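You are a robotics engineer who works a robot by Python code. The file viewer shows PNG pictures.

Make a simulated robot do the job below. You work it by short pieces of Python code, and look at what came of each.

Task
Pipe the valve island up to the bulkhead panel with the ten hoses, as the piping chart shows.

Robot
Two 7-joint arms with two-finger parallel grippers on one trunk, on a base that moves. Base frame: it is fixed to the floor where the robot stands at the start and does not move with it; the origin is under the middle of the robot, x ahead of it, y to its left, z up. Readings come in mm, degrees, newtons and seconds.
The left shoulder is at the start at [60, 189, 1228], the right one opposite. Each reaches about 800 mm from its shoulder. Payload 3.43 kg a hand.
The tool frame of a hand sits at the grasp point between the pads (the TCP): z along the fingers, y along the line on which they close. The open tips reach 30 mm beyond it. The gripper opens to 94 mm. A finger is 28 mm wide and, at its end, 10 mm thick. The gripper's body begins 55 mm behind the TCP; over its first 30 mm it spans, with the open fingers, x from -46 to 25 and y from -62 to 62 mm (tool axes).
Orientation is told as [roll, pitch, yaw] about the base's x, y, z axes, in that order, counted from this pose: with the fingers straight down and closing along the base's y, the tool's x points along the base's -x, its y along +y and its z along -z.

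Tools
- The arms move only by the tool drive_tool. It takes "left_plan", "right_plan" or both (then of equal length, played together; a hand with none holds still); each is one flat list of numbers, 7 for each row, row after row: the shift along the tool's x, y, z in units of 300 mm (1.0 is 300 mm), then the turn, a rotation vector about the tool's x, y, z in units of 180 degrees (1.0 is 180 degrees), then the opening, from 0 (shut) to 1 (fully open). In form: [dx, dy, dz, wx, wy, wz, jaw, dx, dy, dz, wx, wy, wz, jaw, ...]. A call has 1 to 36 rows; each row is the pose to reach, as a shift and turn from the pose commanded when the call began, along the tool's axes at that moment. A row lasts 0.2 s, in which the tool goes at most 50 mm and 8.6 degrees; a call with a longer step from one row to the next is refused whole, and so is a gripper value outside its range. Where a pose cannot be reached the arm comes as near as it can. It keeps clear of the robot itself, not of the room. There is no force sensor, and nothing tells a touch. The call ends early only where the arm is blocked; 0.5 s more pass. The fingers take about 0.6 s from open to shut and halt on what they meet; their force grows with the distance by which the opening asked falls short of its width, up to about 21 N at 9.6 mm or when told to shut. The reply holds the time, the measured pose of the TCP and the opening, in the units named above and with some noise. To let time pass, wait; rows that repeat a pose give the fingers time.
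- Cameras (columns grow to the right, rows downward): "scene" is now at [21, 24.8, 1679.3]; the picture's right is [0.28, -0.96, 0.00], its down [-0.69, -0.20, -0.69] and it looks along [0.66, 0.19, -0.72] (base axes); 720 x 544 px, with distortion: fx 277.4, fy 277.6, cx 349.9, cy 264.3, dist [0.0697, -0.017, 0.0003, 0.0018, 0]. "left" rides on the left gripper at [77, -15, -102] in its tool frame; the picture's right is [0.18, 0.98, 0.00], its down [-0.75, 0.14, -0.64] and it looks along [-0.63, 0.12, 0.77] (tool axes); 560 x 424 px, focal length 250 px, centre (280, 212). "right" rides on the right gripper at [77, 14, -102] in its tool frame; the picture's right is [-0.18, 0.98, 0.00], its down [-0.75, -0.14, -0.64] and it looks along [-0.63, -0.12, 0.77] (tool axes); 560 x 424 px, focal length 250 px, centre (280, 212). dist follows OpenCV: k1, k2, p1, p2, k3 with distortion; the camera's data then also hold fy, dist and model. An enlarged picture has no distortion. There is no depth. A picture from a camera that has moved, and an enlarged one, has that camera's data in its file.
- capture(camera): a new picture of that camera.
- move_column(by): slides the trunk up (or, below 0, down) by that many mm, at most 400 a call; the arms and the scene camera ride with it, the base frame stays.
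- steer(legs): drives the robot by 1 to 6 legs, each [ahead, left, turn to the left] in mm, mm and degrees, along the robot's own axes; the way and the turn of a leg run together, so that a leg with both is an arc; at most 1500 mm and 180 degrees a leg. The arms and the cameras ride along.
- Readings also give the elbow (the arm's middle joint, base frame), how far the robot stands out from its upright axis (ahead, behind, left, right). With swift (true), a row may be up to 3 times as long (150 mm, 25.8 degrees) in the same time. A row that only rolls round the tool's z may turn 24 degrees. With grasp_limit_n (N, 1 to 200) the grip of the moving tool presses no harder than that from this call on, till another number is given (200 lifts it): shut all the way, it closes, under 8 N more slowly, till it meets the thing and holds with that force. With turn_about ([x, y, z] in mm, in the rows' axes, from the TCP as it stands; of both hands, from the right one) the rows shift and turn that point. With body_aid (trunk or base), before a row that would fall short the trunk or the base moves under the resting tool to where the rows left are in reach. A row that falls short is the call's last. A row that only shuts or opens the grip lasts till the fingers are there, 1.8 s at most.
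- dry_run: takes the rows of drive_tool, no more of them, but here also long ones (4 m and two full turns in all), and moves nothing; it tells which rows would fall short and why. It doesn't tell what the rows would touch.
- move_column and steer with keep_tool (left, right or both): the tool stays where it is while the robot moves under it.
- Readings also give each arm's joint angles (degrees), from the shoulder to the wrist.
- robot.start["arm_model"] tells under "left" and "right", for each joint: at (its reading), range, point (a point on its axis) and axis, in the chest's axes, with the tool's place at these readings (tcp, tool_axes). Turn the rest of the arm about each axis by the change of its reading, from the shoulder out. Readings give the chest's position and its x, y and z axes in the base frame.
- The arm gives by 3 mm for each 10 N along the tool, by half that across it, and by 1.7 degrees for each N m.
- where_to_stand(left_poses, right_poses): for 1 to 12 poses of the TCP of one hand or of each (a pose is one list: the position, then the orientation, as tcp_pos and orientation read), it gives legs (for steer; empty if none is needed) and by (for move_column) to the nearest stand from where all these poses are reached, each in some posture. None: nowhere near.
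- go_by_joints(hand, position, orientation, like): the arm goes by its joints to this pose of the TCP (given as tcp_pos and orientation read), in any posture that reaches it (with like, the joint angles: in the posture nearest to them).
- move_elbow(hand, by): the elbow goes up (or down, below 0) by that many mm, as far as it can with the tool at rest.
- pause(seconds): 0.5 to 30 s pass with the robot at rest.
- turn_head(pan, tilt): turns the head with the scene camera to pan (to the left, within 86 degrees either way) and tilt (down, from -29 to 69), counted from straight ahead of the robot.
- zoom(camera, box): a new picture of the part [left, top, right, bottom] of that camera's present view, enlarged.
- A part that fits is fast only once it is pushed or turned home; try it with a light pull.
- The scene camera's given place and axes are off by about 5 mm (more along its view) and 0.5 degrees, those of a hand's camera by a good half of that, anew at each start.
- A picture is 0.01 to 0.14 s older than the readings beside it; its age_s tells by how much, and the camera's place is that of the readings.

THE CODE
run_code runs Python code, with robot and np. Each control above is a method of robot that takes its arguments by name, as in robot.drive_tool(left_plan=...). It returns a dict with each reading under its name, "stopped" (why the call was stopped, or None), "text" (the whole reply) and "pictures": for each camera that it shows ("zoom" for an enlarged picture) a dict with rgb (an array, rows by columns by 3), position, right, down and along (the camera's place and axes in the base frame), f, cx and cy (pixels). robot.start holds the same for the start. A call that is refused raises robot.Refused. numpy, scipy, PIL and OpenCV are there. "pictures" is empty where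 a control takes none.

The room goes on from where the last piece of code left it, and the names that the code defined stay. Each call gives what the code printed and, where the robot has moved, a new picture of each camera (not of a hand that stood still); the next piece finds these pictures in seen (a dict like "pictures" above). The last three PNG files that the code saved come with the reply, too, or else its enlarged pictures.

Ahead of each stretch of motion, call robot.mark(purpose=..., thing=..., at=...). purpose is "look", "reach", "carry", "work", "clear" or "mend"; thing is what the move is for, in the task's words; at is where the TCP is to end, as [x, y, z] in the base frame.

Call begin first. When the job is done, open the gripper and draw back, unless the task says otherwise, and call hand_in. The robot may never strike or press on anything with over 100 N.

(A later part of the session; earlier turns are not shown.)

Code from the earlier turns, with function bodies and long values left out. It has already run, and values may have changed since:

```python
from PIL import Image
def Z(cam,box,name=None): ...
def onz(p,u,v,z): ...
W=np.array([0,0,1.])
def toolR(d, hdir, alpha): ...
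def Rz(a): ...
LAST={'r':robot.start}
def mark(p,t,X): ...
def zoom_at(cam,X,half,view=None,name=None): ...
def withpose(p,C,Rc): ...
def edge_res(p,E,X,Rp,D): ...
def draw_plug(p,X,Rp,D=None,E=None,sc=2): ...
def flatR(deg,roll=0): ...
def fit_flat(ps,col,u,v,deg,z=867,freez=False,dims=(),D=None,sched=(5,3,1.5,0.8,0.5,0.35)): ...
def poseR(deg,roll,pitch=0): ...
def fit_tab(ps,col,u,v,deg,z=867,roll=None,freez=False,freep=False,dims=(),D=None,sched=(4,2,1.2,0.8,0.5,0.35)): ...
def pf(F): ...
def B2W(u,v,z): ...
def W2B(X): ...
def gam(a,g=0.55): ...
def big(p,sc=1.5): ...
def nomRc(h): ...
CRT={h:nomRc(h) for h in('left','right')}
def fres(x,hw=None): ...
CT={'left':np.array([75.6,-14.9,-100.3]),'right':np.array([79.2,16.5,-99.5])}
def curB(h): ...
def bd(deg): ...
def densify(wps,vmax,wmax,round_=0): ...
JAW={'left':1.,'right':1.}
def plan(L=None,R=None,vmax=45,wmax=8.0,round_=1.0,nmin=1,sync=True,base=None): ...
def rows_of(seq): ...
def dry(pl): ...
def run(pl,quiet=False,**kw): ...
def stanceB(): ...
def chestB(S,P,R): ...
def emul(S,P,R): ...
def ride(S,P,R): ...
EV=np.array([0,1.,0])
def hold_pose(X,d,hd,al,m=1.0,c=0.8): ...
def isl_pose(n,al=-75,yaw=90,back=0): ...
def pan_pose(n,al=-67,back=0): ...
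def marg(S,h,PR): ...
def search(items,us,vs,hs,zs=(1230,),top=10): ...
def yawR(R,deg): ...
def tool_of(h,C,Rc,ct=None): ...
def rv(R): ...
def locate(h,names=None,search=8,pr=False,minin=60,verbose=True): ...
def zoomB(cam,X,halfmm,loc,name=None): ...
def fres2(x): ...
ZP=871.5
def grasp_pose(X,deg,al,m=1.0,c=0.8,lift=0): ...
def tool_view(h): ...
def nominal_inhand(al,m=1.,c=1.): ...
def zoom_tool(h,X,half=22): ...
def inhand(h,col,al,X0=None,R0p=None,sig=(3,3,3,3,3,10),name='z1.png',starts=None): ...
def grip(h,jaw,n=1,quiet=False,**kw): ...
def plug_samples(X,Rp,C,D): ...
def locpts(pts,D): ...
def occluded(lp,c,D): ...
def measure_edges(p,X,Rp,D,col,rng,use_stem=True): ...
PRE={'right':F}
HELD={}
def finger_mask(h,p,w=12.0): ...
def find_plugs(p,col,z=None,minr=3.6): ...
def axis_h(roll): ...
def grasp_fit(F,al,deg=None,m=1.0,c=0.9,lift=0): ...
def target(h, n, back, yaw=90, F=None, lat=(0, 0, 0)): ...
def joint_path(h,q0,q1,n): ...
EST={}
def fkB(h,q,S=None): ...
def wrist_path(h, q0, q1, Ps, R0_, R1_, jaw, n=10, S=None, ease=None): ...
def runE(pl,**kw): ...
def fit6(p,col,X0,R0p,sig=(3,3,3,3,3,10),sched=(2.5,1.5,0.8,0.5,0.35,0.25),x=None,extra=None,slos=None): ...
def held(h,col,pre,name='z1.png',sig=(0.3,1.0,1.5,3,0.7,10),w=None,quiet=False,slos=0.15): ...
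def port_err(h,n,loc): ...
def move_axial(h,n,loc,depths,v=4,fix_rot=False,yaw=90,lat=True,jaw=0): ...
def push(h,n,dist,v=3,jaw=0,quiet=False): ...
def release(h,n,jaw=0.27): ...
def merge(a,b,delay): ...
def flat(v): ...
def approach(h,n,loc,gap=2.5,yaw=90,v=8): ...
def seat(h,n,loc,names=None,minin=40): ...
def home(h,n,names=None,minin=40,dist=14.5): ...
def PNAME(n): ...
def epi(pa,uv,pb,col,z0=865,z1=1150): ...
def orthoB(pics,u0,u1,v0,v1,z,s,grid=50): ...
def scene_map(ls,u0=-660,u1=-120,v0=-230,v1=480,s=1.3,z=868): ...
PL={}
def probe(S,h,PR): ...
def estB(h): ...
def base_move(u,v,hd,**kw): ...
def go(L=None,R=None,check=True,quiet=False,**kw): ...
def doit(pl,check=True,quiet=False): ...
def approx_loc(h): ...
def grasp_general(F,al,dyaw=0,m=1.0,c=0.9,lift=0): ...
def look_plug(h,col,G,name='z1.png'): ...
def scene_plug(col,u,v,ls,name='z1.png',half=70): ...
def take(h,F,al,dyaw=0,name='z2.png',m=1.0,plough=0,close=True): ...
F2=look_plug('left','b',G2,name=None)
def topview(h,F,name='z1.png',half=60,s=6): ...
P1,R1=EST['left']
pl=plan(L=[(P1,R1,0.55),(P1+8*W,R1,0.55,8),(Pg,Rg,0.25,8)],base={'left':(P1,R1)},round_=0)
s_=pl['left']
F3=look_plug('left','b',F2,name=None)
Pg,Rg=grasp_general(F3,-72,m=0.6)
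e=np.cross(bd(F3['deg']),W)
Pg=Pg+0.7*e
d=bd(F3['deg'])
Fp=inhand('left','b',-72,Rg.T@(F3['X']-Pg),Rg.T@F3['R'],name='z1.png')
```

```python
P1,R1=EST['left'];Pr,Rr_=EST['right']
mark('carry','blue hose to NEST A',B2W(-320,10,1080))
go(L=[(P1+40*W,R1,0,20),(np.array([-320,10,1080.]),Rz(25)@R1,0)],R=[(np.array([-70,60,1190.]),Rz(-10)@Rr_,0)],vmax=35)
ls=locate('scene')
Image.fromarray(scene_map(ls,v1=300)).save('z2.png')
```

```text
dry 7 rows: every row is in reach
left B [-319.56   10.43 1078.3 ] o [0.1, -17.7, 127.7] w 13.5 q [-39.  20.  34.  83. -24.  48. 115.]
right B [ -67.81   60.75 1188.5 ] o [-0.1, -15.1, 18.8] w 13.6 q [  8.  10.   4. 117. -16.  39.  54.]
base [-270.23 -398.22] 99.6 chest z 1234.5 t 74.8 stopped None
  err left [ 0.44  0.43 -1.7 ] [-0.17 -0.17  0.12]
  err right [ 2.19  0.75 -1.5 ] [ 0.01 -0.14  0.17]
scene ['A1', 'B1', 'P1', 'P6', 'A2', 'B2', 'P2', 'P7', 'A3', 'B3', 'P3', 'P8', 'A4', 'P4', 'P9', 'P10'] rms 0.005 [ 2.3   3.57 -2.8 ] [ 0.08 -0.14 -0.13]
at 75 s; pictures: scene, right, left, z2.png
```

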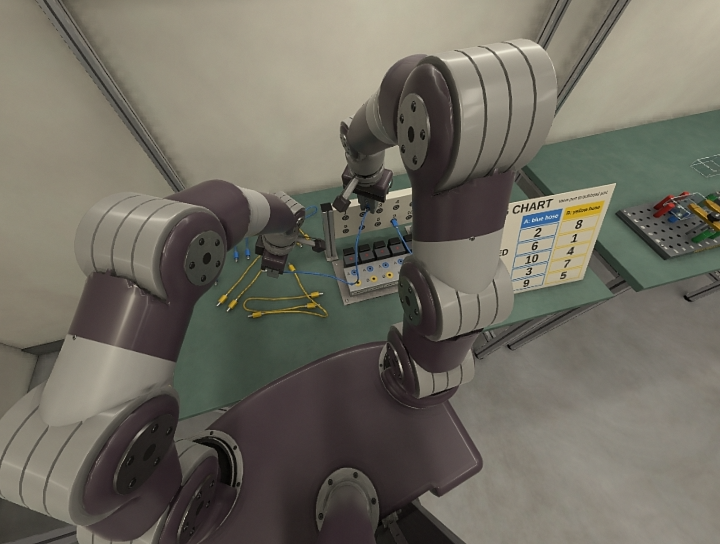

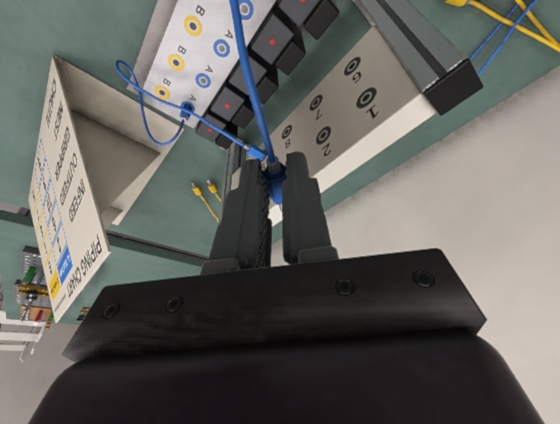

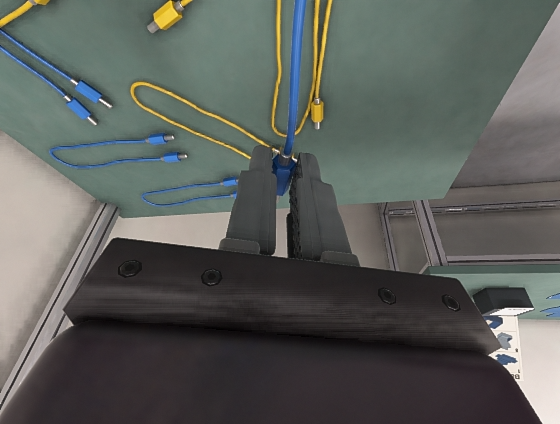

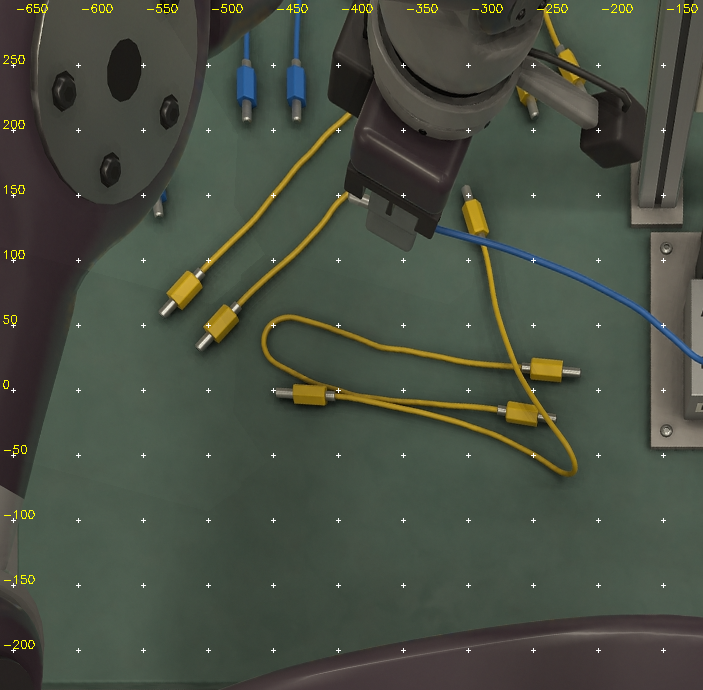

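```python
def to_island(n,Rw,yaw=88,side=-30,back=25,via=None,exec_=True):
    Pl0,Rl0=estB('left');q0=LAST['r']['left_joint angles']
    Pi,Ri=target('left',n,back,yaw=yaw);Pa=Pi+np.array([side,-12,45]);Pb=Pi+np.array([side*0.7,-5,6])
    m_,q1=marg(stanceB(),'left',(Pa,Ri));print('margin',m_,q1)
    mid=[(Pl0+Pa)/2+np.array([0,-15,15])] if via is None else via
    wp=wrist_path('left',q0,q1,[Pl0]+mid+[Pa],Rl0,Ri,0)
    pl=plan(L=wp+[(Pb,Ri,0,20),(Pi,Ri,0,12)],R=Rw,vmax=35,base={h:estB(h) for h in('left','right')},sync=False)
    d=dry(pl)
    if exec_ and 'every row' in d['text']:
        mark('carry','hose to '+PNAME(n),B2W(*Pi));runE(pl);return True
    return False
def check(h,n,name='z1.png',minin=40):
    HELD[h]=held(h,PRE[h]['col'],PRE[h],name=name);l=locate(h,minin=minin)
    if l['C'] is not None: port_err(h,n,l)
    return l
PRE['right']['col']='b'
mark('carry','blue hose to NEST A',B2W(-200,-65,1080))
base_move(-150,-475,100)
Pw,Rw=hold_pose(np.array([140,115,1200.]),bd(55),W,-75)
if to_island('A4',[(Pw,Rw,0,20)]): ll=check('left','A4')
```

```text
left B [-202.83  -66.41 1077.7 ] o [-0.1, -17.8, 128.1] w 13.5 q [-39.  20.  34.  83. -24.  48. 115.]
right B [  48.79  -15.11 1189.  ] o [-0.1, -15.1, 19.0] w 13.6 q [  8.  10.   4. 117. -16.  39.  54.]
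base [-144.96 -480.04] 99.8 chest z 1234.8 t 76.8 stopped None
margin 23.480732054233954 [-63.84  47.    56.8   43.48  66.38 -55.27 148.33]
dry 21 rows: every row is in reach
left B [ 50.76  11.4  957.6 ] o [-1.6, 72.3, -125.0] w 11.8 q [-66.  82.   1.  71.  64. -59. 155.]
right B [ 125.71   96.87 1224.  ] o [0.0, -15.0, 23.5] w 13.6 q [19. 24. 10. 79. -8. 54. 31.]
base [-145.02 -479.95] 99.8 chest z 1237.2 t 82.9 stopped None
  err left [-0.43  0.72 -1.05] [-0.15  0.13 -0.08]
  err right [-1.5   0.12 -1.9 ] [ 0.  -0.  -0.1]
held left dx [-0.27 -1.01 -0.79 -1.35  0.21 -0.73] X [-13.11  -0.27  33.96] tip [-27.48  -0.22  38.29] alpha -73.2 med 0.026 n 74 score 54
left ['A1', 'A2', 'B2', 'A3', 'B3', 'P9', 'P10'] rms 0.011 TCP [ 52.05   9.3  959.45] | -reading [ 1.29 -2.1   1.85] [ 0.31 -0.06 -0.62] | -camgiven [ 1.01 -2.91  1.68] [ 0.05 -0.02 -0.43]
port A4 tip lateral [ 0.88 -0.37  0.  ] depth -11.80 tilt [-0.61  0.26  0.  ]
at 83 s; pictures: scene, right, left, z1.png
```

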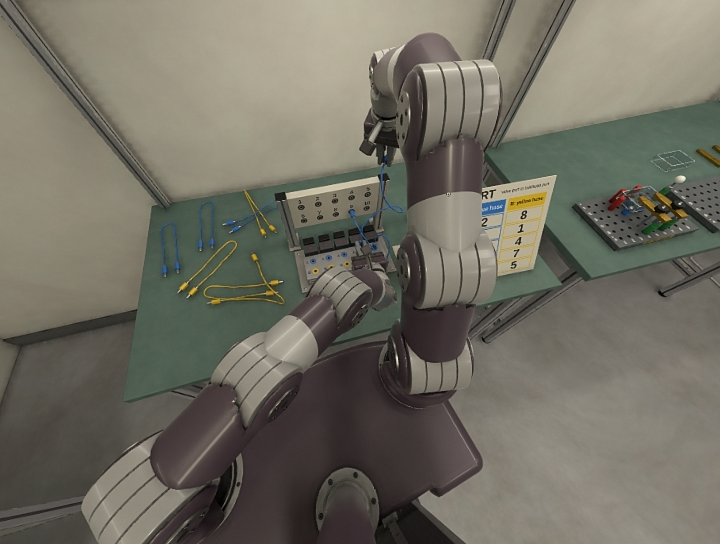

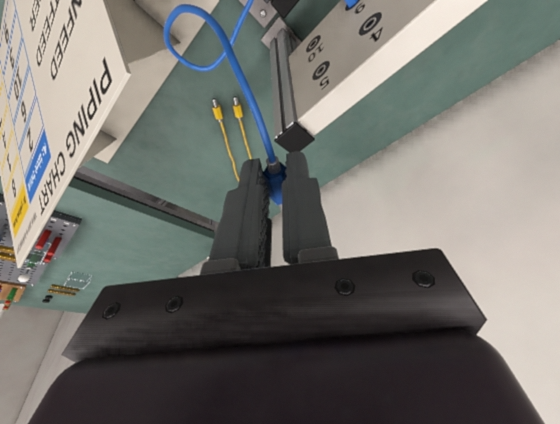

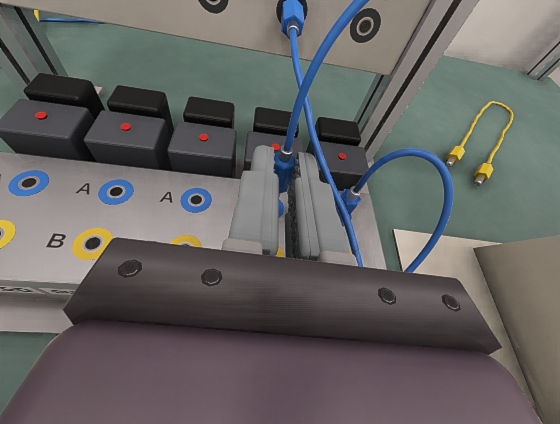

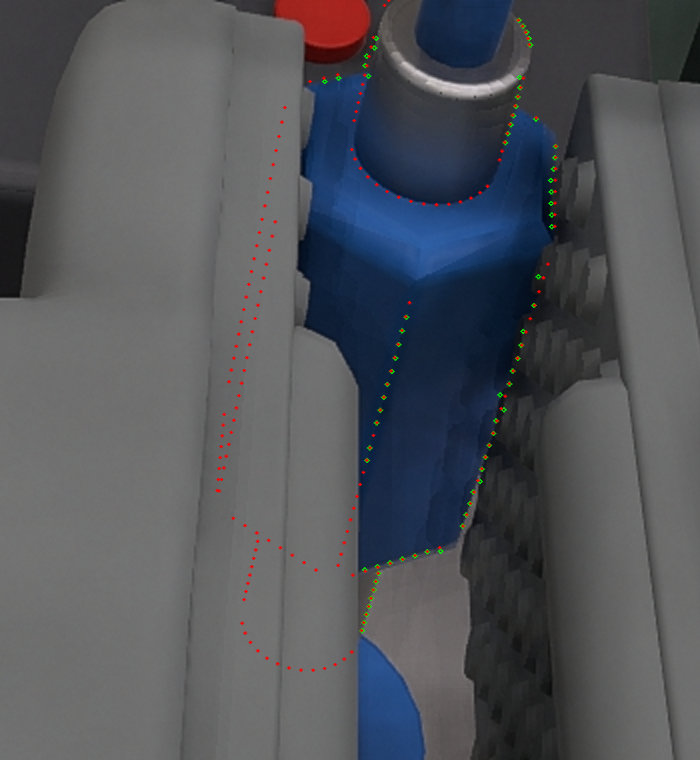

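```python
for nm,kw in [('free',dict(slos=None,sig=(0.3,3,3,3,0.7,10))),('axial',dict(slos=None,sig=(0.3,3,0.1,3,0.7,10)))]:
    print(nm,end=' ');HELD['left']=held('left','b',PRE['left'],name=None,**kw);port_err('left','A4',ll)
```

```text
free held left dx [-0.01 -2.25  0.93 -2.53  0.02 -0.35] X [-14.36  -0.01  35.67] tip [-28.81  -0.    39.7 ] alpha -74.4 med 0.016 n 73 score 59
port A4 tip lateral [1.12 0.57 0.  ] depth -10.10 tilt [-1.77  0.5   0.  ]
axial held left dx [-0.14 -1.61  0.02 -1.81  0.09 -0.38] X [-13.7   -0.14  34.78] tip [-28.1   -0.12  38.99] alpha -73.7 med 0.016 n 75 score 59
port A4 tip lateral [0.99 0.11 0.  ] depth -10.99 tilt [-1.06  0.4   0.  ]
at 83 s; pictures: 782_zoom.png, 783_zoom.png
```

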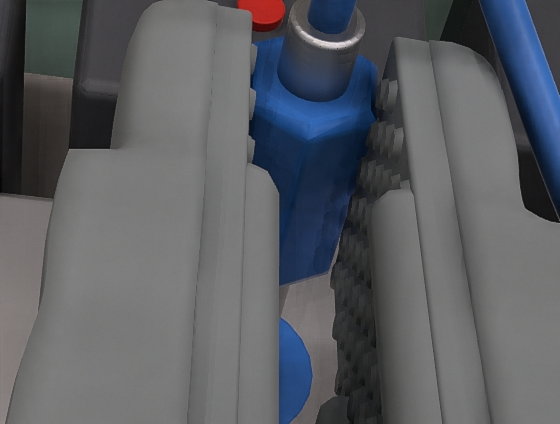

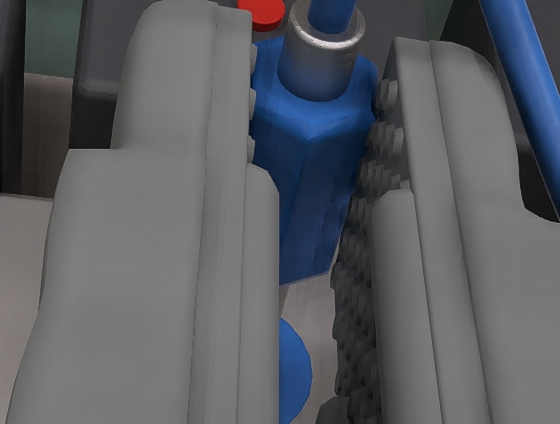

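```python
held.__defaults__=('z1.png',(0.3,3,0.12,3,0.7,10),None,False,None)
ll,ok=seat('left','A4',ll);print(ok)
F=held('left','b',PRE['left'])
```

```text
left ['A1', 'A2', 'B2', 'A3', 'B3', 'A5'] rms 0.007 TCP [ 51.22   9.36 941.97] | -reading [ 1.22 -1.57  2.07] [ 0.16 -0.13 -0.73] | -camgiven [ 1.5  -2.74  1.87] [ 0.06 -0.08 -0.48]
port A4 tip lateral [0.13 0.41 0.  ] depth 6.31 tilt [-0.7   0.39  0.  ]
left ['A2', 'B2', 'A3', 'B3', 'A5', 'B5'] rms 0.013 TCP [ 51.27   8.93 933.2 ] | -reading [ 2.22 -0.48  1.7 ] [-0.   -0.01 -0.65] | -camgiven [ 1.74 -3.04  1.38] [-0.11 -0.06 -0.46]
port A4 tip lateral [0.1  0.33 0.  ] depth 14.82 tilt [-0.17  0.36  0.  ]
left ['A2', 'B2', 'A3', 'B3', 'A5', 'B5'] rms 0.011 TCP [ 51.04   9.45 933.8 ] | -reading [-0.1  -2.29  2.1 ] [ 0.1  -0.09 -0.51] | -camgiven [ 0.96 -2.77  1.42] [-0.07 -0.05 -0.49]
port A4 tip lateral [0.03 0.19 0.  ] depth 14.71 tilt [-1.16  0.4   0.  ]
left B [ 51.14  11.75 931.7 ] o [-1.7, 72.4, -125.3] w 11.8 q [-66.  86.   2.  66.  64. -59. 155.]
right B [ 126.46   99.67 1223.6 ] o [0.1, -15.0, 23.5] w 13.6 q [19. 24. 10. 79. -8. 54. 31.]
base [-145.02 -479.95] 99.8 chest z 1237.7 t 86.2 stopped None
True
held left dx [-0.05 -1.94 -0.   -2.89 -0.03 -0.25] X [-13.57  -0.05  35.08] tip [-28.04  -0.06  39.02] alpha -74.8 med 0.021 n 71 score 53
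at 86 s; pictures: scene, left, z1.png
```

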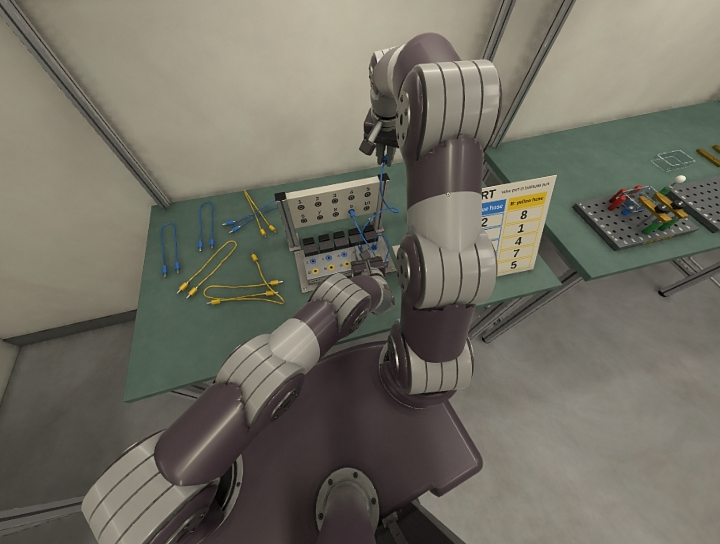

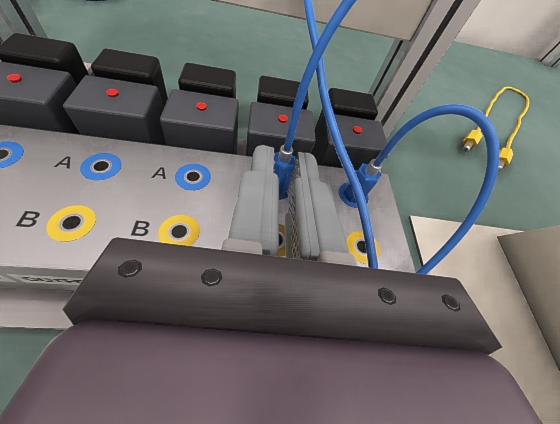

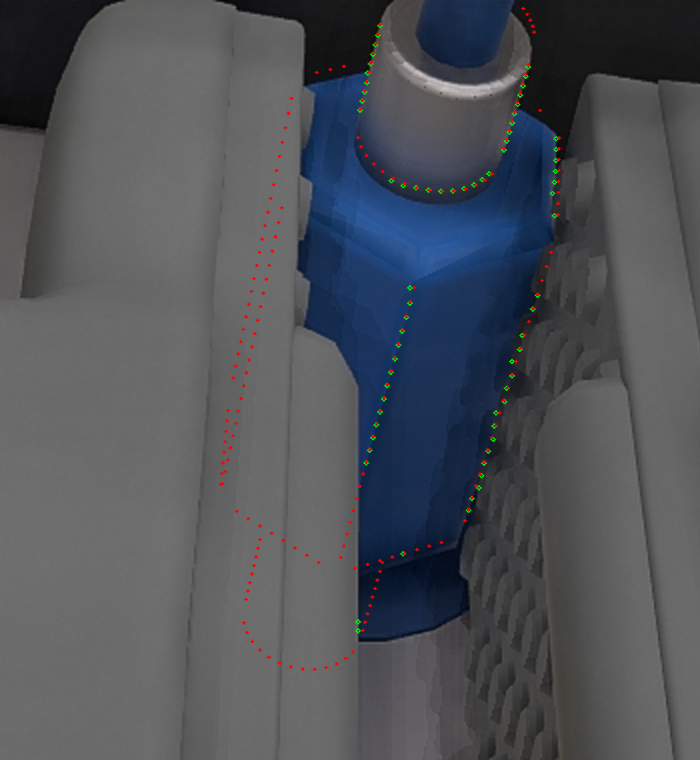

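```python
def zoom_tool(h,X,half=24):
    v=tool_view(h);X=X+np.array([2.5,0,0]);dep=(X-v['position'])@v['along']
    p=zoom_at(h,np.array(X,float),max(35.4,v['f']*half/dep),v);return withpose(p,CT[h],CRT[h])
def left_out_right_in(ni,npn,viaR,Lst=(-340,-150,1030.),yawL=140,back=30,exec_=True,retreat=30,viaL=None,roll=90,jaw=0.27):
    Pl0,Rl0=EST['left'];Pl0=Pl0-3*W;Lst=np.array(Lst,float);Rls=toolR(bd(yawL),W,-78)
    q0=np.array(LAST['r']['left_joint angles']);m1,q1=marg(stanceB(),'left',(Lst,Rls))
    Pb=Pl0-retreat*flat(Rl0[:,2])+6*W
    wp=wrist_path('left',q0,q1,[Pb]+(viaL or [Pb+np.array([-40,-15,30]),np.array([Pb[0]-150,-80,1015.])])+[Lst],Rl0,Rls,0.32)
    plL=plan(L=[(Pb,Rl0,jaw,15)]+wp,base={'left':(Pl0,Rl0)},round_=0.7);plL['left'][0]=(Pl0,Rl0,jaw);plL['left']=[(P,R,max(j,jaw)) for P,R,j in plL['left']]
    HELD['right']=held('right',PRE['right']['col'],PRE['right'],name=None)
    Pp,Rp_=target('right',npn,back,yaw=roll);print(Pp,marg(stanceB(),'right',(Pp,Rp_)))
    plR=plan(R=[(Pp+np.array(v,float),Rz(a)@Rp_,0) for v,a in viaR]+[(Pp,Rp_,0,15)],vmax=30,base={'right':estB('right')})
    pl=merge(plL,plR,5);d=dry(pl)
    if exec_ and 'every row' in d['text']:
        mark('clear','hose in '+PNAME(ni),B2W(*Lst));release('left',ni,jaw)
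        mark('carry','hose to bulkhead port '+PNAME(npn),B2W(*Pp));runE(pl);return True
    return False
if left_out_right_in('A4','P3',[((90,-35,85),-15),((12,-20,25),0)]): lr=check('right','P3')
```

```text
held right dx [  0.22   1.03   0.08  -0.64   0.01 -32.39] X [-14.69   0.22  29.8 ] tip [-29.23   0.22  33.5 ] alpha -75.8 med 0.022 n 96 score 70
[   0.22   89.36 1079.1 ] (np.float64(28.966729480818337), array([ 5.49, 38.  ,  3.07, 98.7 , -2.42, 26.03,  6.35]))
dry 20 rows: every row is in reach
left B [-339.29 -151.11 1026.7 ] o [-0.1, -11.9, 109.5] w 29.8 q [-18.   7.  40. 115. -42.  15. 100.]
right B [  -2.87   91.02 1077.5 ] o [-0.2, -14.2, 58.9] w 13.6 q [ 6. 30. 18. 91. -2. 28.  6.]
base [-145.02 -479.95] 99.8 chest z 1234.9 t 92.3 stopped None
  err left [ 0.71 -1.11 -3.3 ] [-0.04 -0.13  0.92]
  err right [-3.09  1.65 -1.6 ] [-0.05 -0.19  0.26]
held right dx [ 0.32  1.14  0.05 -0.89  0.2  28.02] X [-14.69   0.32  29.69] tip [-29.25   0.37  33.32] alpha -76.0 med 0.026 n 95 score 69
right ['P1', 'P6', 'P2', 'P7', 'P3', 'P4', 'P9', 'A5', 'P5', 'P10'] rms 0.007 TCP [  -1.23   89.33 1079.55] | -reading [ 1.64 -1.69  2.05] [ 0.03  0.1  -0.34] | -camgiven [ 2.12 -0.88  2.53] [-0.07  0.   -0.02]
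port P3 tip lateral [-1.5   0.    0.62] depth -15.07 tilt [ 0.23 -0.    0.11]
at 92 s; pictures: scene, right, left, z1.png
```

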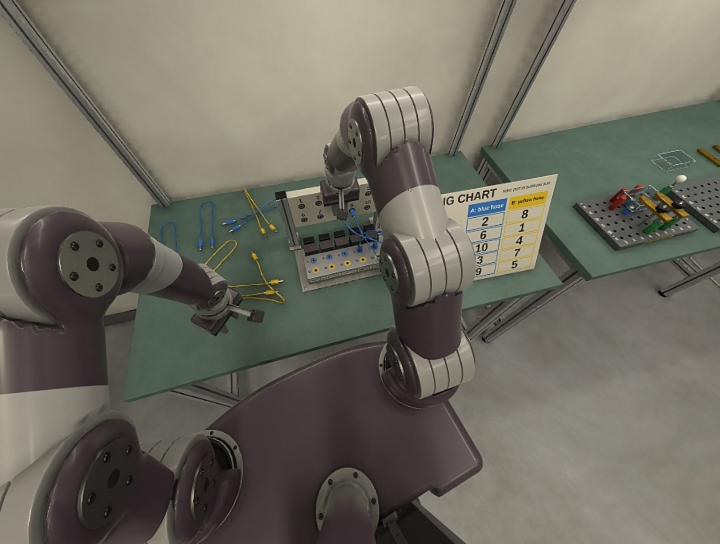

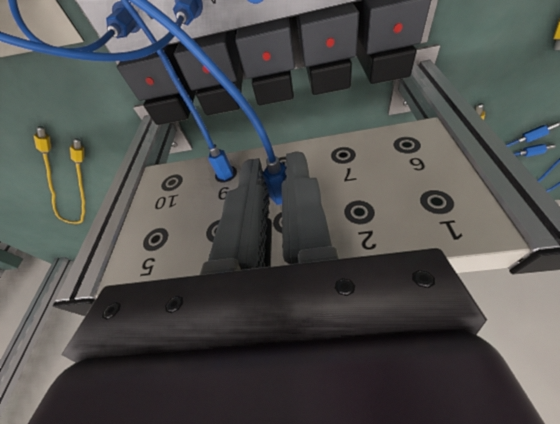

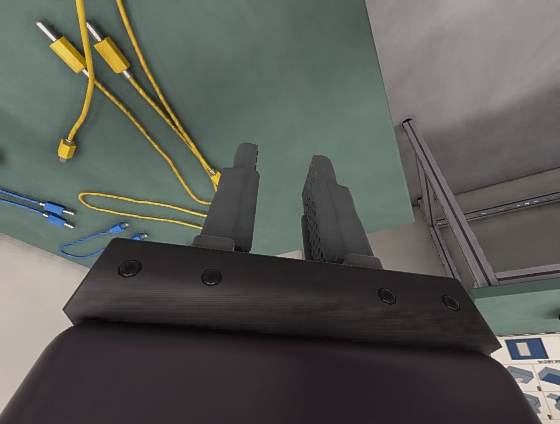

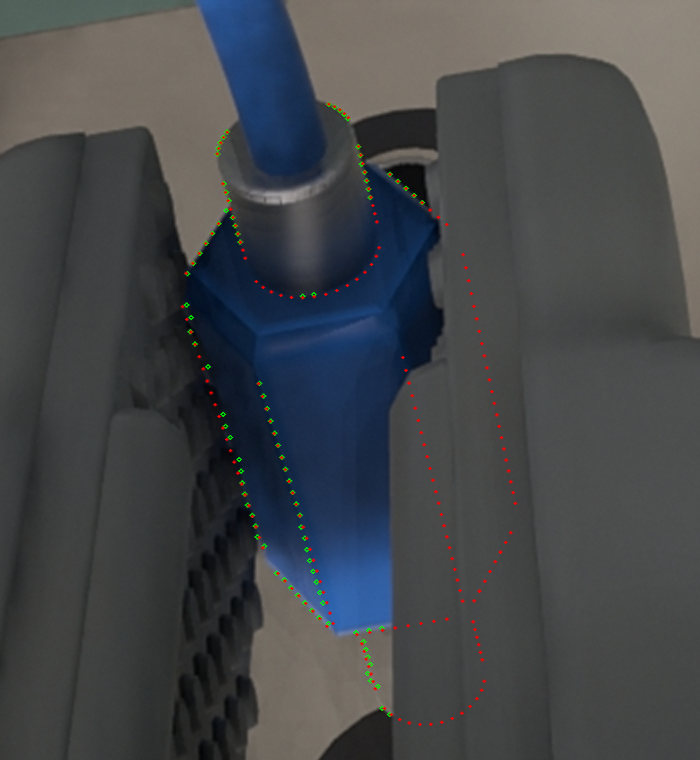

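```python
held.__defaults__=('z1.png',(0.3,3,0.2,3,0.7,10),None,False,0.25)
HELD['right']=held('right','b',PRE['right'],name=None);port_err('right','P3',lr)
lr,ok=seat('right','P3',lr);print(ok)
F=held('right','b',PRE['right'])
```

```text
held right dx [  0.21   0.8    0.35  -0.9    0.08 -31.93] X [-14.89   0.21  30.1 ] tip [-29.45   0.24  33.72] alpha -76.0 med 0.026 n 94 score 70
port P3 tip lateral [-1.37  0.    0.27] depth -14.77 tilt [ 0.25  0.   -0.  ]
right ['P1', 'P6', 'P2', 'P7', 'P8', 'P4', 'P9', 'P5', 'P10'] rms 0.010 TCP [   0.18  109.08 1079.41] | -reading [ 1.88 -1.51  3.21] [ 0.04  0.09 -0.35] | -camgiven [ 2.58 -0.87  2.47] [-0.11  0.   -0.06]
port P3 tip lateral [-0.01  0.    0.01] depth 4.89 tilt [ 0.06 -0.    0.09]
right ['P1', 'P6', 'P2', 'P7', 'P8', 'P4', 'P9', 'P5', 'P10'] rms 0.007 TCP [   0.18  119.46 1079.73] | -reading [1.57 0.36 3.03] [-0.04  0.19 -0.37] | -camgiven [ 2.79 -0.56  2.79] [-0.12 -0.03 -0.09]
port P3 tip lateral [ 0.02  0.   -0.04] depth 15.01 tilt [-0.53  0.    0.04]
right ['P1', 'P6', 'P2', 'P7', 'P8', 'P4', 'P9', 'P5', 'P10'] rms 0.010 TCP [   0.17  118.82 1079.14] | -reading [1.55 0.3  2.94] [ 0.26  0.23 -0.27] | -camgiven [ 3.14 -1.2   2.06] [-0.02  0.04  0.02]
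port P3 tip lateral [-0.01  0.    0.14] depth 14.91 tilt [ 0.67 -0.    0.04]
left B [-339.41 -149.19 1027.6 ] o [-0.1, -11.8, 109.5] w 29.8 q [-18.   7.  40. 115. -42.  15. 100.]
right B [  -1.38  118.52 1076.2 ] o [-0.3, -14.4, 58.9] w 13.6 q [ 6. 35. 15. 84. -2. 31.  5.]
base [-145.09 -479.64] 99.8 chest z 1233.7 t 97.0 stopped None
True
held right dx [ 0.2   0.79  0.33 -0.97  0.12 28.39] X [-14.88   0.2   30.1 ] tip [-29.44   0.23  33.7 ] alpha -76.1 med 0.025 n 83 score 65
at 98 s; pictures: scene, right, z1.png
```

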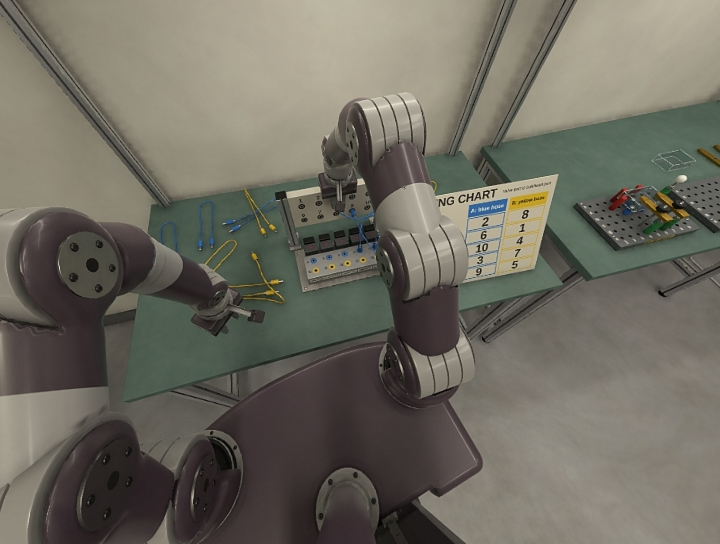

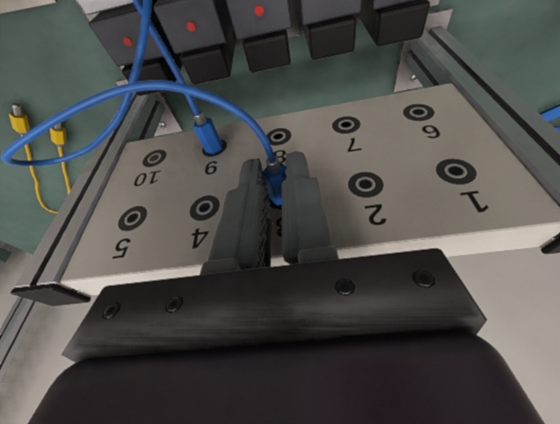

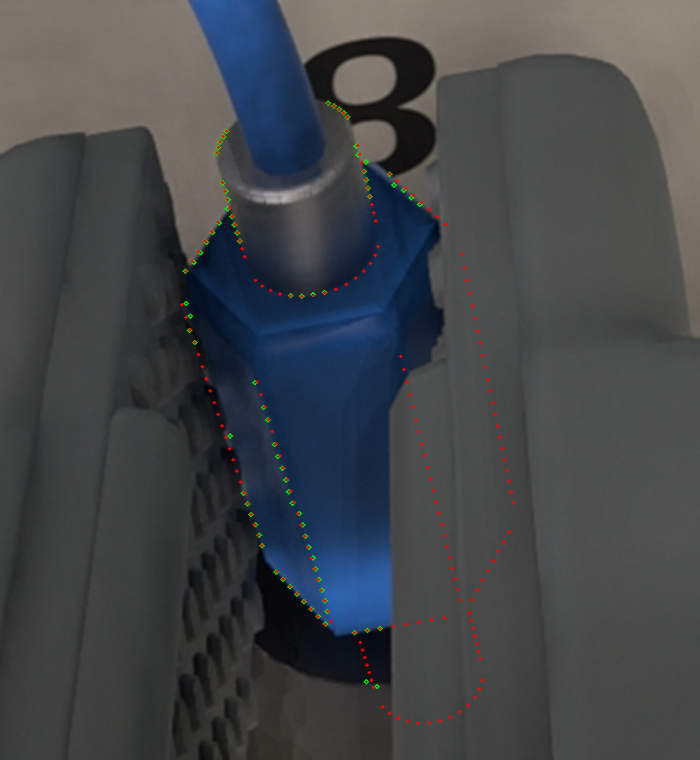

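```python
def right_out(n,end=(-80,20,1150.),yaw=85,jaw=0.27,via=None):
    mark('clear','hose in bulkhead port '+PNAME(n),B2W(*end))
    P0,R0c=EST['right'];P0=P0+3*EV;Rv=toolR(bd(yaw),W,-75);up=-R0c[:,2]
    pl=plan(R=[(P0+26*up-6*EV,R0c,jaw,18)]+(via or [(P0+60*up+np.array([-15,-15,0]),R0c,0.3)])+[(np.array(end,float),Rv,0.32)],base={'right':(P0,R0c)},round_=0.7)
    pl['right']=[(P,R,max(j,jaw)) for P,R,j in pl['right']]
    d=dry(pl)
    if 'every row' in d['text']: release('right',n,jaw);runE(pl)
right_out('P3')
ls=locate('scene');lr=locate('right')
ps=zoomB('scene',np.array([80,30,970.]),130,ls,'z1.png')
pr_=withpose(Z('right',[0,0,300,227],'z2.png'),lr['C'],lr['R'])
```

```text
dry 5 rows: every row is in reach
left B [-339.89 -153.   1026.3 ] o [0.0, -11.8, 109.0] w 29.8 q [-18.   7.  40. 115. -42.  15.  99.]
right B [ -80.59   19.68 1149.7 ] o [0.3, -15.0, 53.8] w 35.6 q [ -7.  13.  18. 102. -10.  33.  30.]
base [-145.02 -479.95] 99.8 chest z 1233.8 t 101.6 stopped None
  err right [-0.59 -0.32 -0.3 ] [0.02 0.29 0.28]
scene ['A1', 'B1', 'A2', 'B2', 'P7', 'A3', 'B3', 'P8', 'A4', 'B4', 'P4', 'P9', 'A5', 'B5', 'P10'] rms 0.006 [ 0.95  2.33 -3.32] [ 0.13 -0.19 -0.14]
right ['A1', 'A2', 'B2', 'P2', 'P7', 'A3', 'B3', 'A4', 'B4', 'A5', 'B5', 'P5', 'P10'] rms 0.008 TCP [ -79.38   19.02 1151.78] | -reading [ 1.2  -0.67  2.08] [ 0.01  0.05 -0.46] | -camgiven [1.69 0.1  2.48] [-0.11 -0.07 -0.03]
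at 102 s; pictures: scene, right, z1.png, z2.png
```

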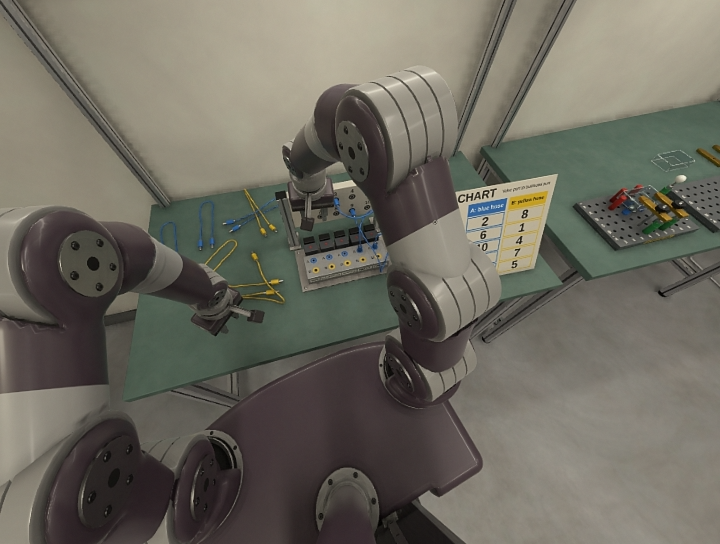

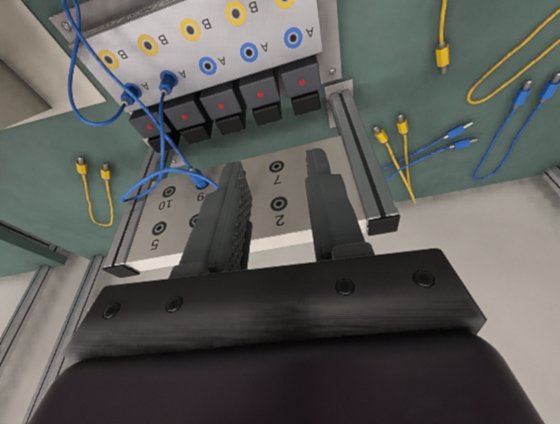

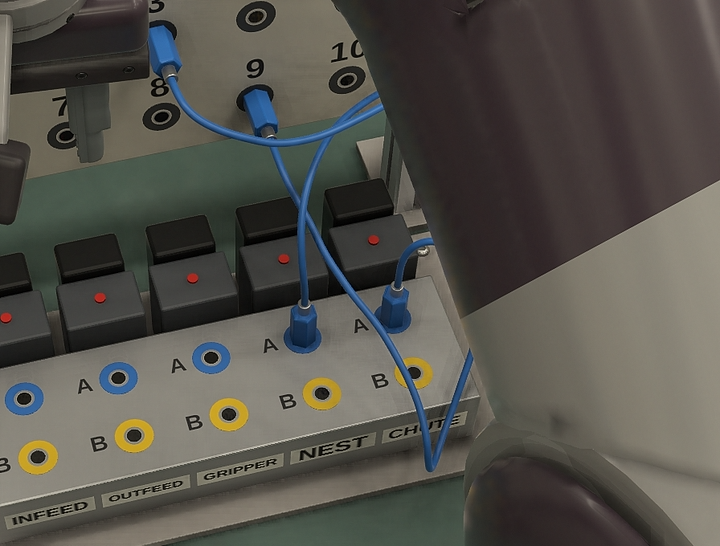

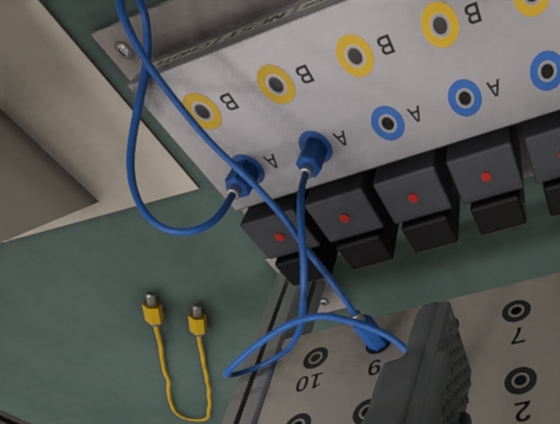

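```python
for uv in [(180,105),(210,128),(250,141),(290,142),(330,132),(375,112),(302,260),(303,200),(320,150),(345,118),(375,97),(431,465),(455,400)]:
    print(uv,epi(ps,uv,pr_,'b'))
_run0=run
def run(pl,quiet=False,**kw):
    for h,s in pl.items():
        j=JAW[h];fin=s[-1][2]
        for i in range(1,len(s)):
            w=s[i][2]
            if abs(w-j)>=0.04 and (abs(fin-w)>=0.04 or w==fin): j=w
            s[i]=(s[i][0],s[i][1],j)
    return _run0(pl,quiet,**kw)
Image.fromarray(scene_map(ls)).save('z2.png')
```

```text
(180, 105) [array([  -0.,   89., 1057.])]
(210, 128) [array([  -8.,   -6., 1144.]), array([  -4.,   12., 1124.]), array([  10.,   72., 1056.])]
(250, 141) [array([  17.,   22., 1098.]), array([  20.,   33., 1086.]), array([  30.,   70., 1043.]), array([  35.,   88., 1022.]), array([  36.,   92., 1017.])]
(290, 142) [array([  53.,   77., 1028.]), array([ 69., 126., 969.])]
(330, 132) [array([  78.,   87., 1017.]), array([ 84., 106., 995.]), array([ 97., 142., 953.]), array([110., 179., 909.])]
(375, 112) [array([ 103.,   92., 1019.]), array([119., 133., 972.])]
(302, 260) [array([  25.,  -36., 1082.]), array([  37.,   -1., 1034.]), array([  37.,    0., 1032.]), array([  44.,   21., 1004.]), array([ 51.,  43., 974.])]
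(303, 200) [array([ 57.,  62., 998.]), array([ 62.,  78., 979.])]
(320, 150) [array([  72.,   86., 1006.]), array([ 94., 149., 930.])]
(345, 118) [array([  80.,   73., 1041.]), array([  83.,   81., 1033.]), array([  93.,  108., 1002.]), array([127., 200., 894.])]
(375, 97) [array([  96.,   77., 1048.]), array([116., 125., 993.])]
(431, 465) [array([ 99., -51., 896.])]
(455, 400) [array([119., -24., 913.]), array([126., -13., 893.]), array([127., -10., 888.])]
at 102 s; pictures: z2.png
```

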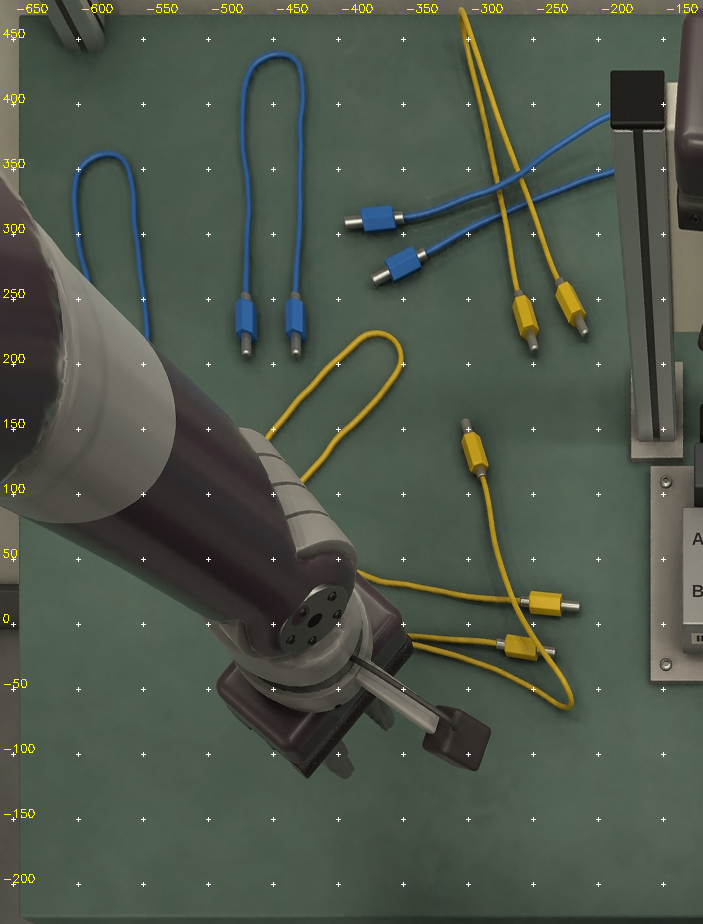

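```python
pz=withpose(Z('scene',[110,330,300,450],'z1.png'),ls['C'],ls['R'])
sv_=withpose(ls['view'],ls['C'],ls['R'])
for uv in [(235,398),(228,385)]: print(uv,onz(sv_,*uv,0))
H10a=dict(X=np.array([-537,147,ZP]),deg=272);H10b=dict(X=np.array([-574,140,ZP]),deg=272)
for nm,a,b in [('H10',H10a,H10b),('H7',PL['H7a'],PL['H7b'])]:
    print(nm)
    it=[('right',grasp_pose(a['X'],a['deg'],-67)),('left',grasp_pose(b['X'],215,-72))]
    res=search(it,range(-400,-200,25),range(-340,-230,20),range(80,141,10),(1230,1290),8)
```

```text
(235, 398) [-656.29 -113.88    0.  ]
(228, 385) [-690.72  -38.45    0.  ]
H10
11 (-375, -240, 120, 1290) [11, 13]
11 (-400, -240, 120, 1290) [11, 11]
9 (-400, -240, 120, 1230) [11, 9]
9 (-375, -240, 120, 1230) [9, 11]
8 (-350, -240, 120, 1290) [8, 14]
8 (-300, -240, 130, 1290) [8, 8]
7 (-375, -260, 120, 1290) [7, 8]
7 (-325, -240, 130, 1290) [12, 7]
H7
at 102 s; pictures: z1.png
```

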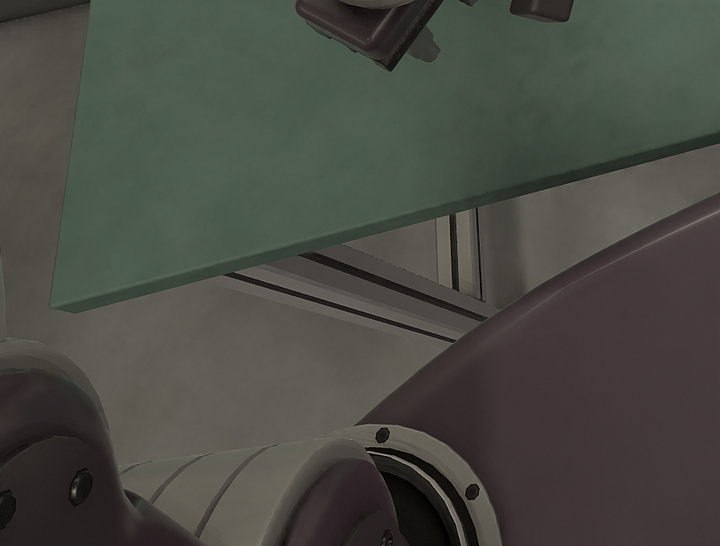

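```python
for nm,h,G_,al in [('L H10b','left',H10b,-82),('L H7b','left',PL['H7b'],-82),('R H7a','right',PL['H7a'],-67),('R H10a','right',H10a,-67),('R H8a','right',PL['H8a'],-67),('R H9a','right',PL['H9a'],-82)]:
    print(nm)
    res=search([(h,grasp_pose(G_['X'],G_['deg'],al))],range(-350,1,25),range(-400,-279,30),range(40,141,10),(1230,),6)
print('R trailing')
res=search([('right',grasp_pose([-548,125,ZP],75,-67))],range(-350,-200,25),range(-400,-299,25),range(90,141,10),(1230,),8)
```

```text
L H10b
27 (-175, -280, 40, 1230) [27]
25 (-150, -280, 50, 1230) [25]
25 (-200, -280, 40, 1230) [25]
24 (-175, -280, 50, 1230) [24]
24 (-200, -310, 40, 1230) [24]
24 (-225, -280, 40, 1230) [24]
L H7b
20 (-125, -280, 40, 1230) [20]
19 (-100, -280, 40, 1230) [19]
19 (-100, -280, 50, 1230) [19]
19 (-150, -280, 40, 1230) [19]
17 (-125, -280, 50, 1230) [17]
17 (-75, -280, 50, 1230) [17]
R H7a
5 (-325, -280, 140, 1230) [5]
5 (-300, -280, 140, 1230) [5]
4 (-350, -280, 140, 1230) [4]
3 (-350, -280, 130, 1230) [3]
3 (-275, -280, 140, 1230) [3]
3 (-350, -310, 140, 1230) [3]
R H10a
11 (-350, -280, 140, 1230) [11]
9 (-325, -280, 140, 1230) [9]
7 (-350, -310, 140, 1230) [7]
6 (-300, -280, 140, 1230) [6]
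6 (-350, -280, 130, 1230) [6]
4 (-325, -310, 140, 1230) [4]
R H8a
28 (-200, -280, 140, 1230) [28]
28 (-225, -280, 140, 1230) [28]
28 (-175, -280, 140, 1230) [28]
27 (-250, -280, 140, 1230) [27]
27 (-150, -280, 140, 1230) [27]
26 (-275, -280, 140, 1230) [26]
R H9a
18 (-350, -280, 140, 1230) [18]
18 (-350, -310, 140, 1230) [18]
17 (-350, -340, 140, 1230) [17]
17 (-350, -370, 140, 1230) [17]
15 (-325, -310, 140, 1230) [15]
15 (-325, -370, 140, 1230) [15]
R trailing
59 (-350, -375, 140, 1230) [59]
57 (-350, -400, 140, 1230) [57]
55 (-325, -325, 140, 1230) [55]
55 (-325, -350, 140, 1230) [55]
55 (-350, -350, 140, 1230) [55]
55 (-350, -325, 140, 1230) [55]
55 (-325, -300, 140, 1230) [55]
54 (-350, -300, 130, 1230) [54]
at 102 s; pictures: none, as the robot has not moved
```

```python
S1=(-200,-315,68,stanceB()[3])
Pg,Rg=grasp_pose(H10a['X'],272,-82,lift=25)
print(marg(S1,'left',(Pg,Rg)),probe(S1,'left',(Pg,Rg)))
Pe,Re=emul(S1,Pg+np.array([0,-15,70]),Rg);print(Pe,ride(S1,*estB('right'))[0])
Pl0,Rl0=estB('left');q0=LAST['r']['left_joint angles'];q1=marg(stanceB(),'left',(Pe,Re))[1];print(q0,q1)
pl=plan(L=[(Pe,Re,0.32)],base={'left':(Pl0,Rl0)});d=dry(pl)
```

```text
(np.float64(11.961201566008555), array([ 47.93,  35.  ,  55.26,  56.41,  -4.96,  40.76, 160.04])) ok
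[-677.57 -261.8   991.26] [ 118.7    75.65 1150.  ]
[-18.0, 7.4, 39.7, 115.4, -42.4, 15.0, 99.1] [ 48.84  26.    45.52  73.7   -5.    42.15 159.09]
dry 21 rows: every row is in reach
at 102 s; pictures: scene
```

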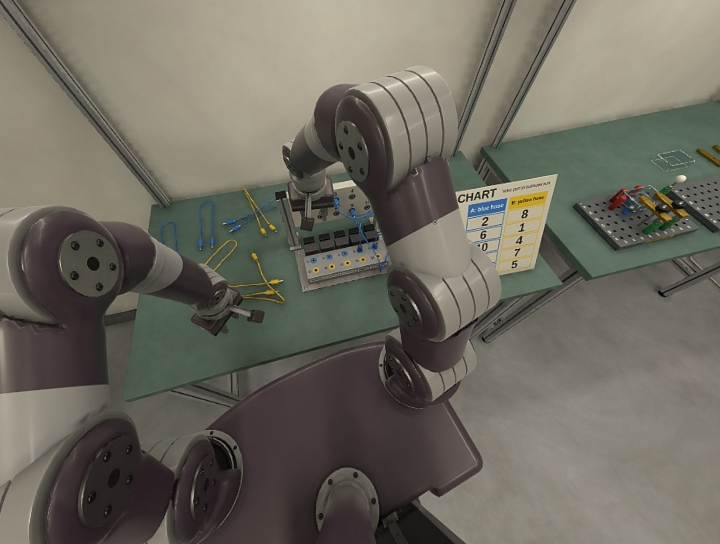

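```python
mark('reach','blue hose at the far left, island-end plug',B2W(*Pg))
runE(pl,quiet=True)
base_move(*S1[:3])
go(L=[(Pg,Rg,0.32,25)])
F=look_plug('left','b',H10a)
```

```text
left B [-543.11  139.45  987.7 ] o [0.1, -8.2, -118.6] w 29.8 q [ 49.  28.  40.  81.  -5.  39. 160.]
right B [ 113.69   73.95 1148.5 ] o [0.1, -15.0, 22.1] w 29.8 q [ -7.  13.  18. 102. -10.  33.  30.]
base [-203.11 -318.94] 68.6 chest z 1234.0 t 109.5 stopped None
dry 3 rows: every row is in reach
left B [-538.58  167.52  919.5 ] o [0.1, -8.3, -119.2] w 29.8 q [ 47.  42.  39.  71.  -5.  36. 162.]
right B [ 113.84   74.27 1148.2 ] o [0.1, -15.0, 22.1] w 29.8 q [ -7.  13.  18. 102. -10.  33.  30.]
base [-203.14 -319.08] 68.6 chest z 1234.0 t 110.7 stopped None
  err left [-0.91  1.5  -1.76] [-0.3  -0.11  0.21]
X [-540.25  142.63  870.75] deg 277.6 roll 28.5 pitch -0.5 med 0.010 [175] score 158
at 111 s; pictures: scene, right, left, z1.png
```

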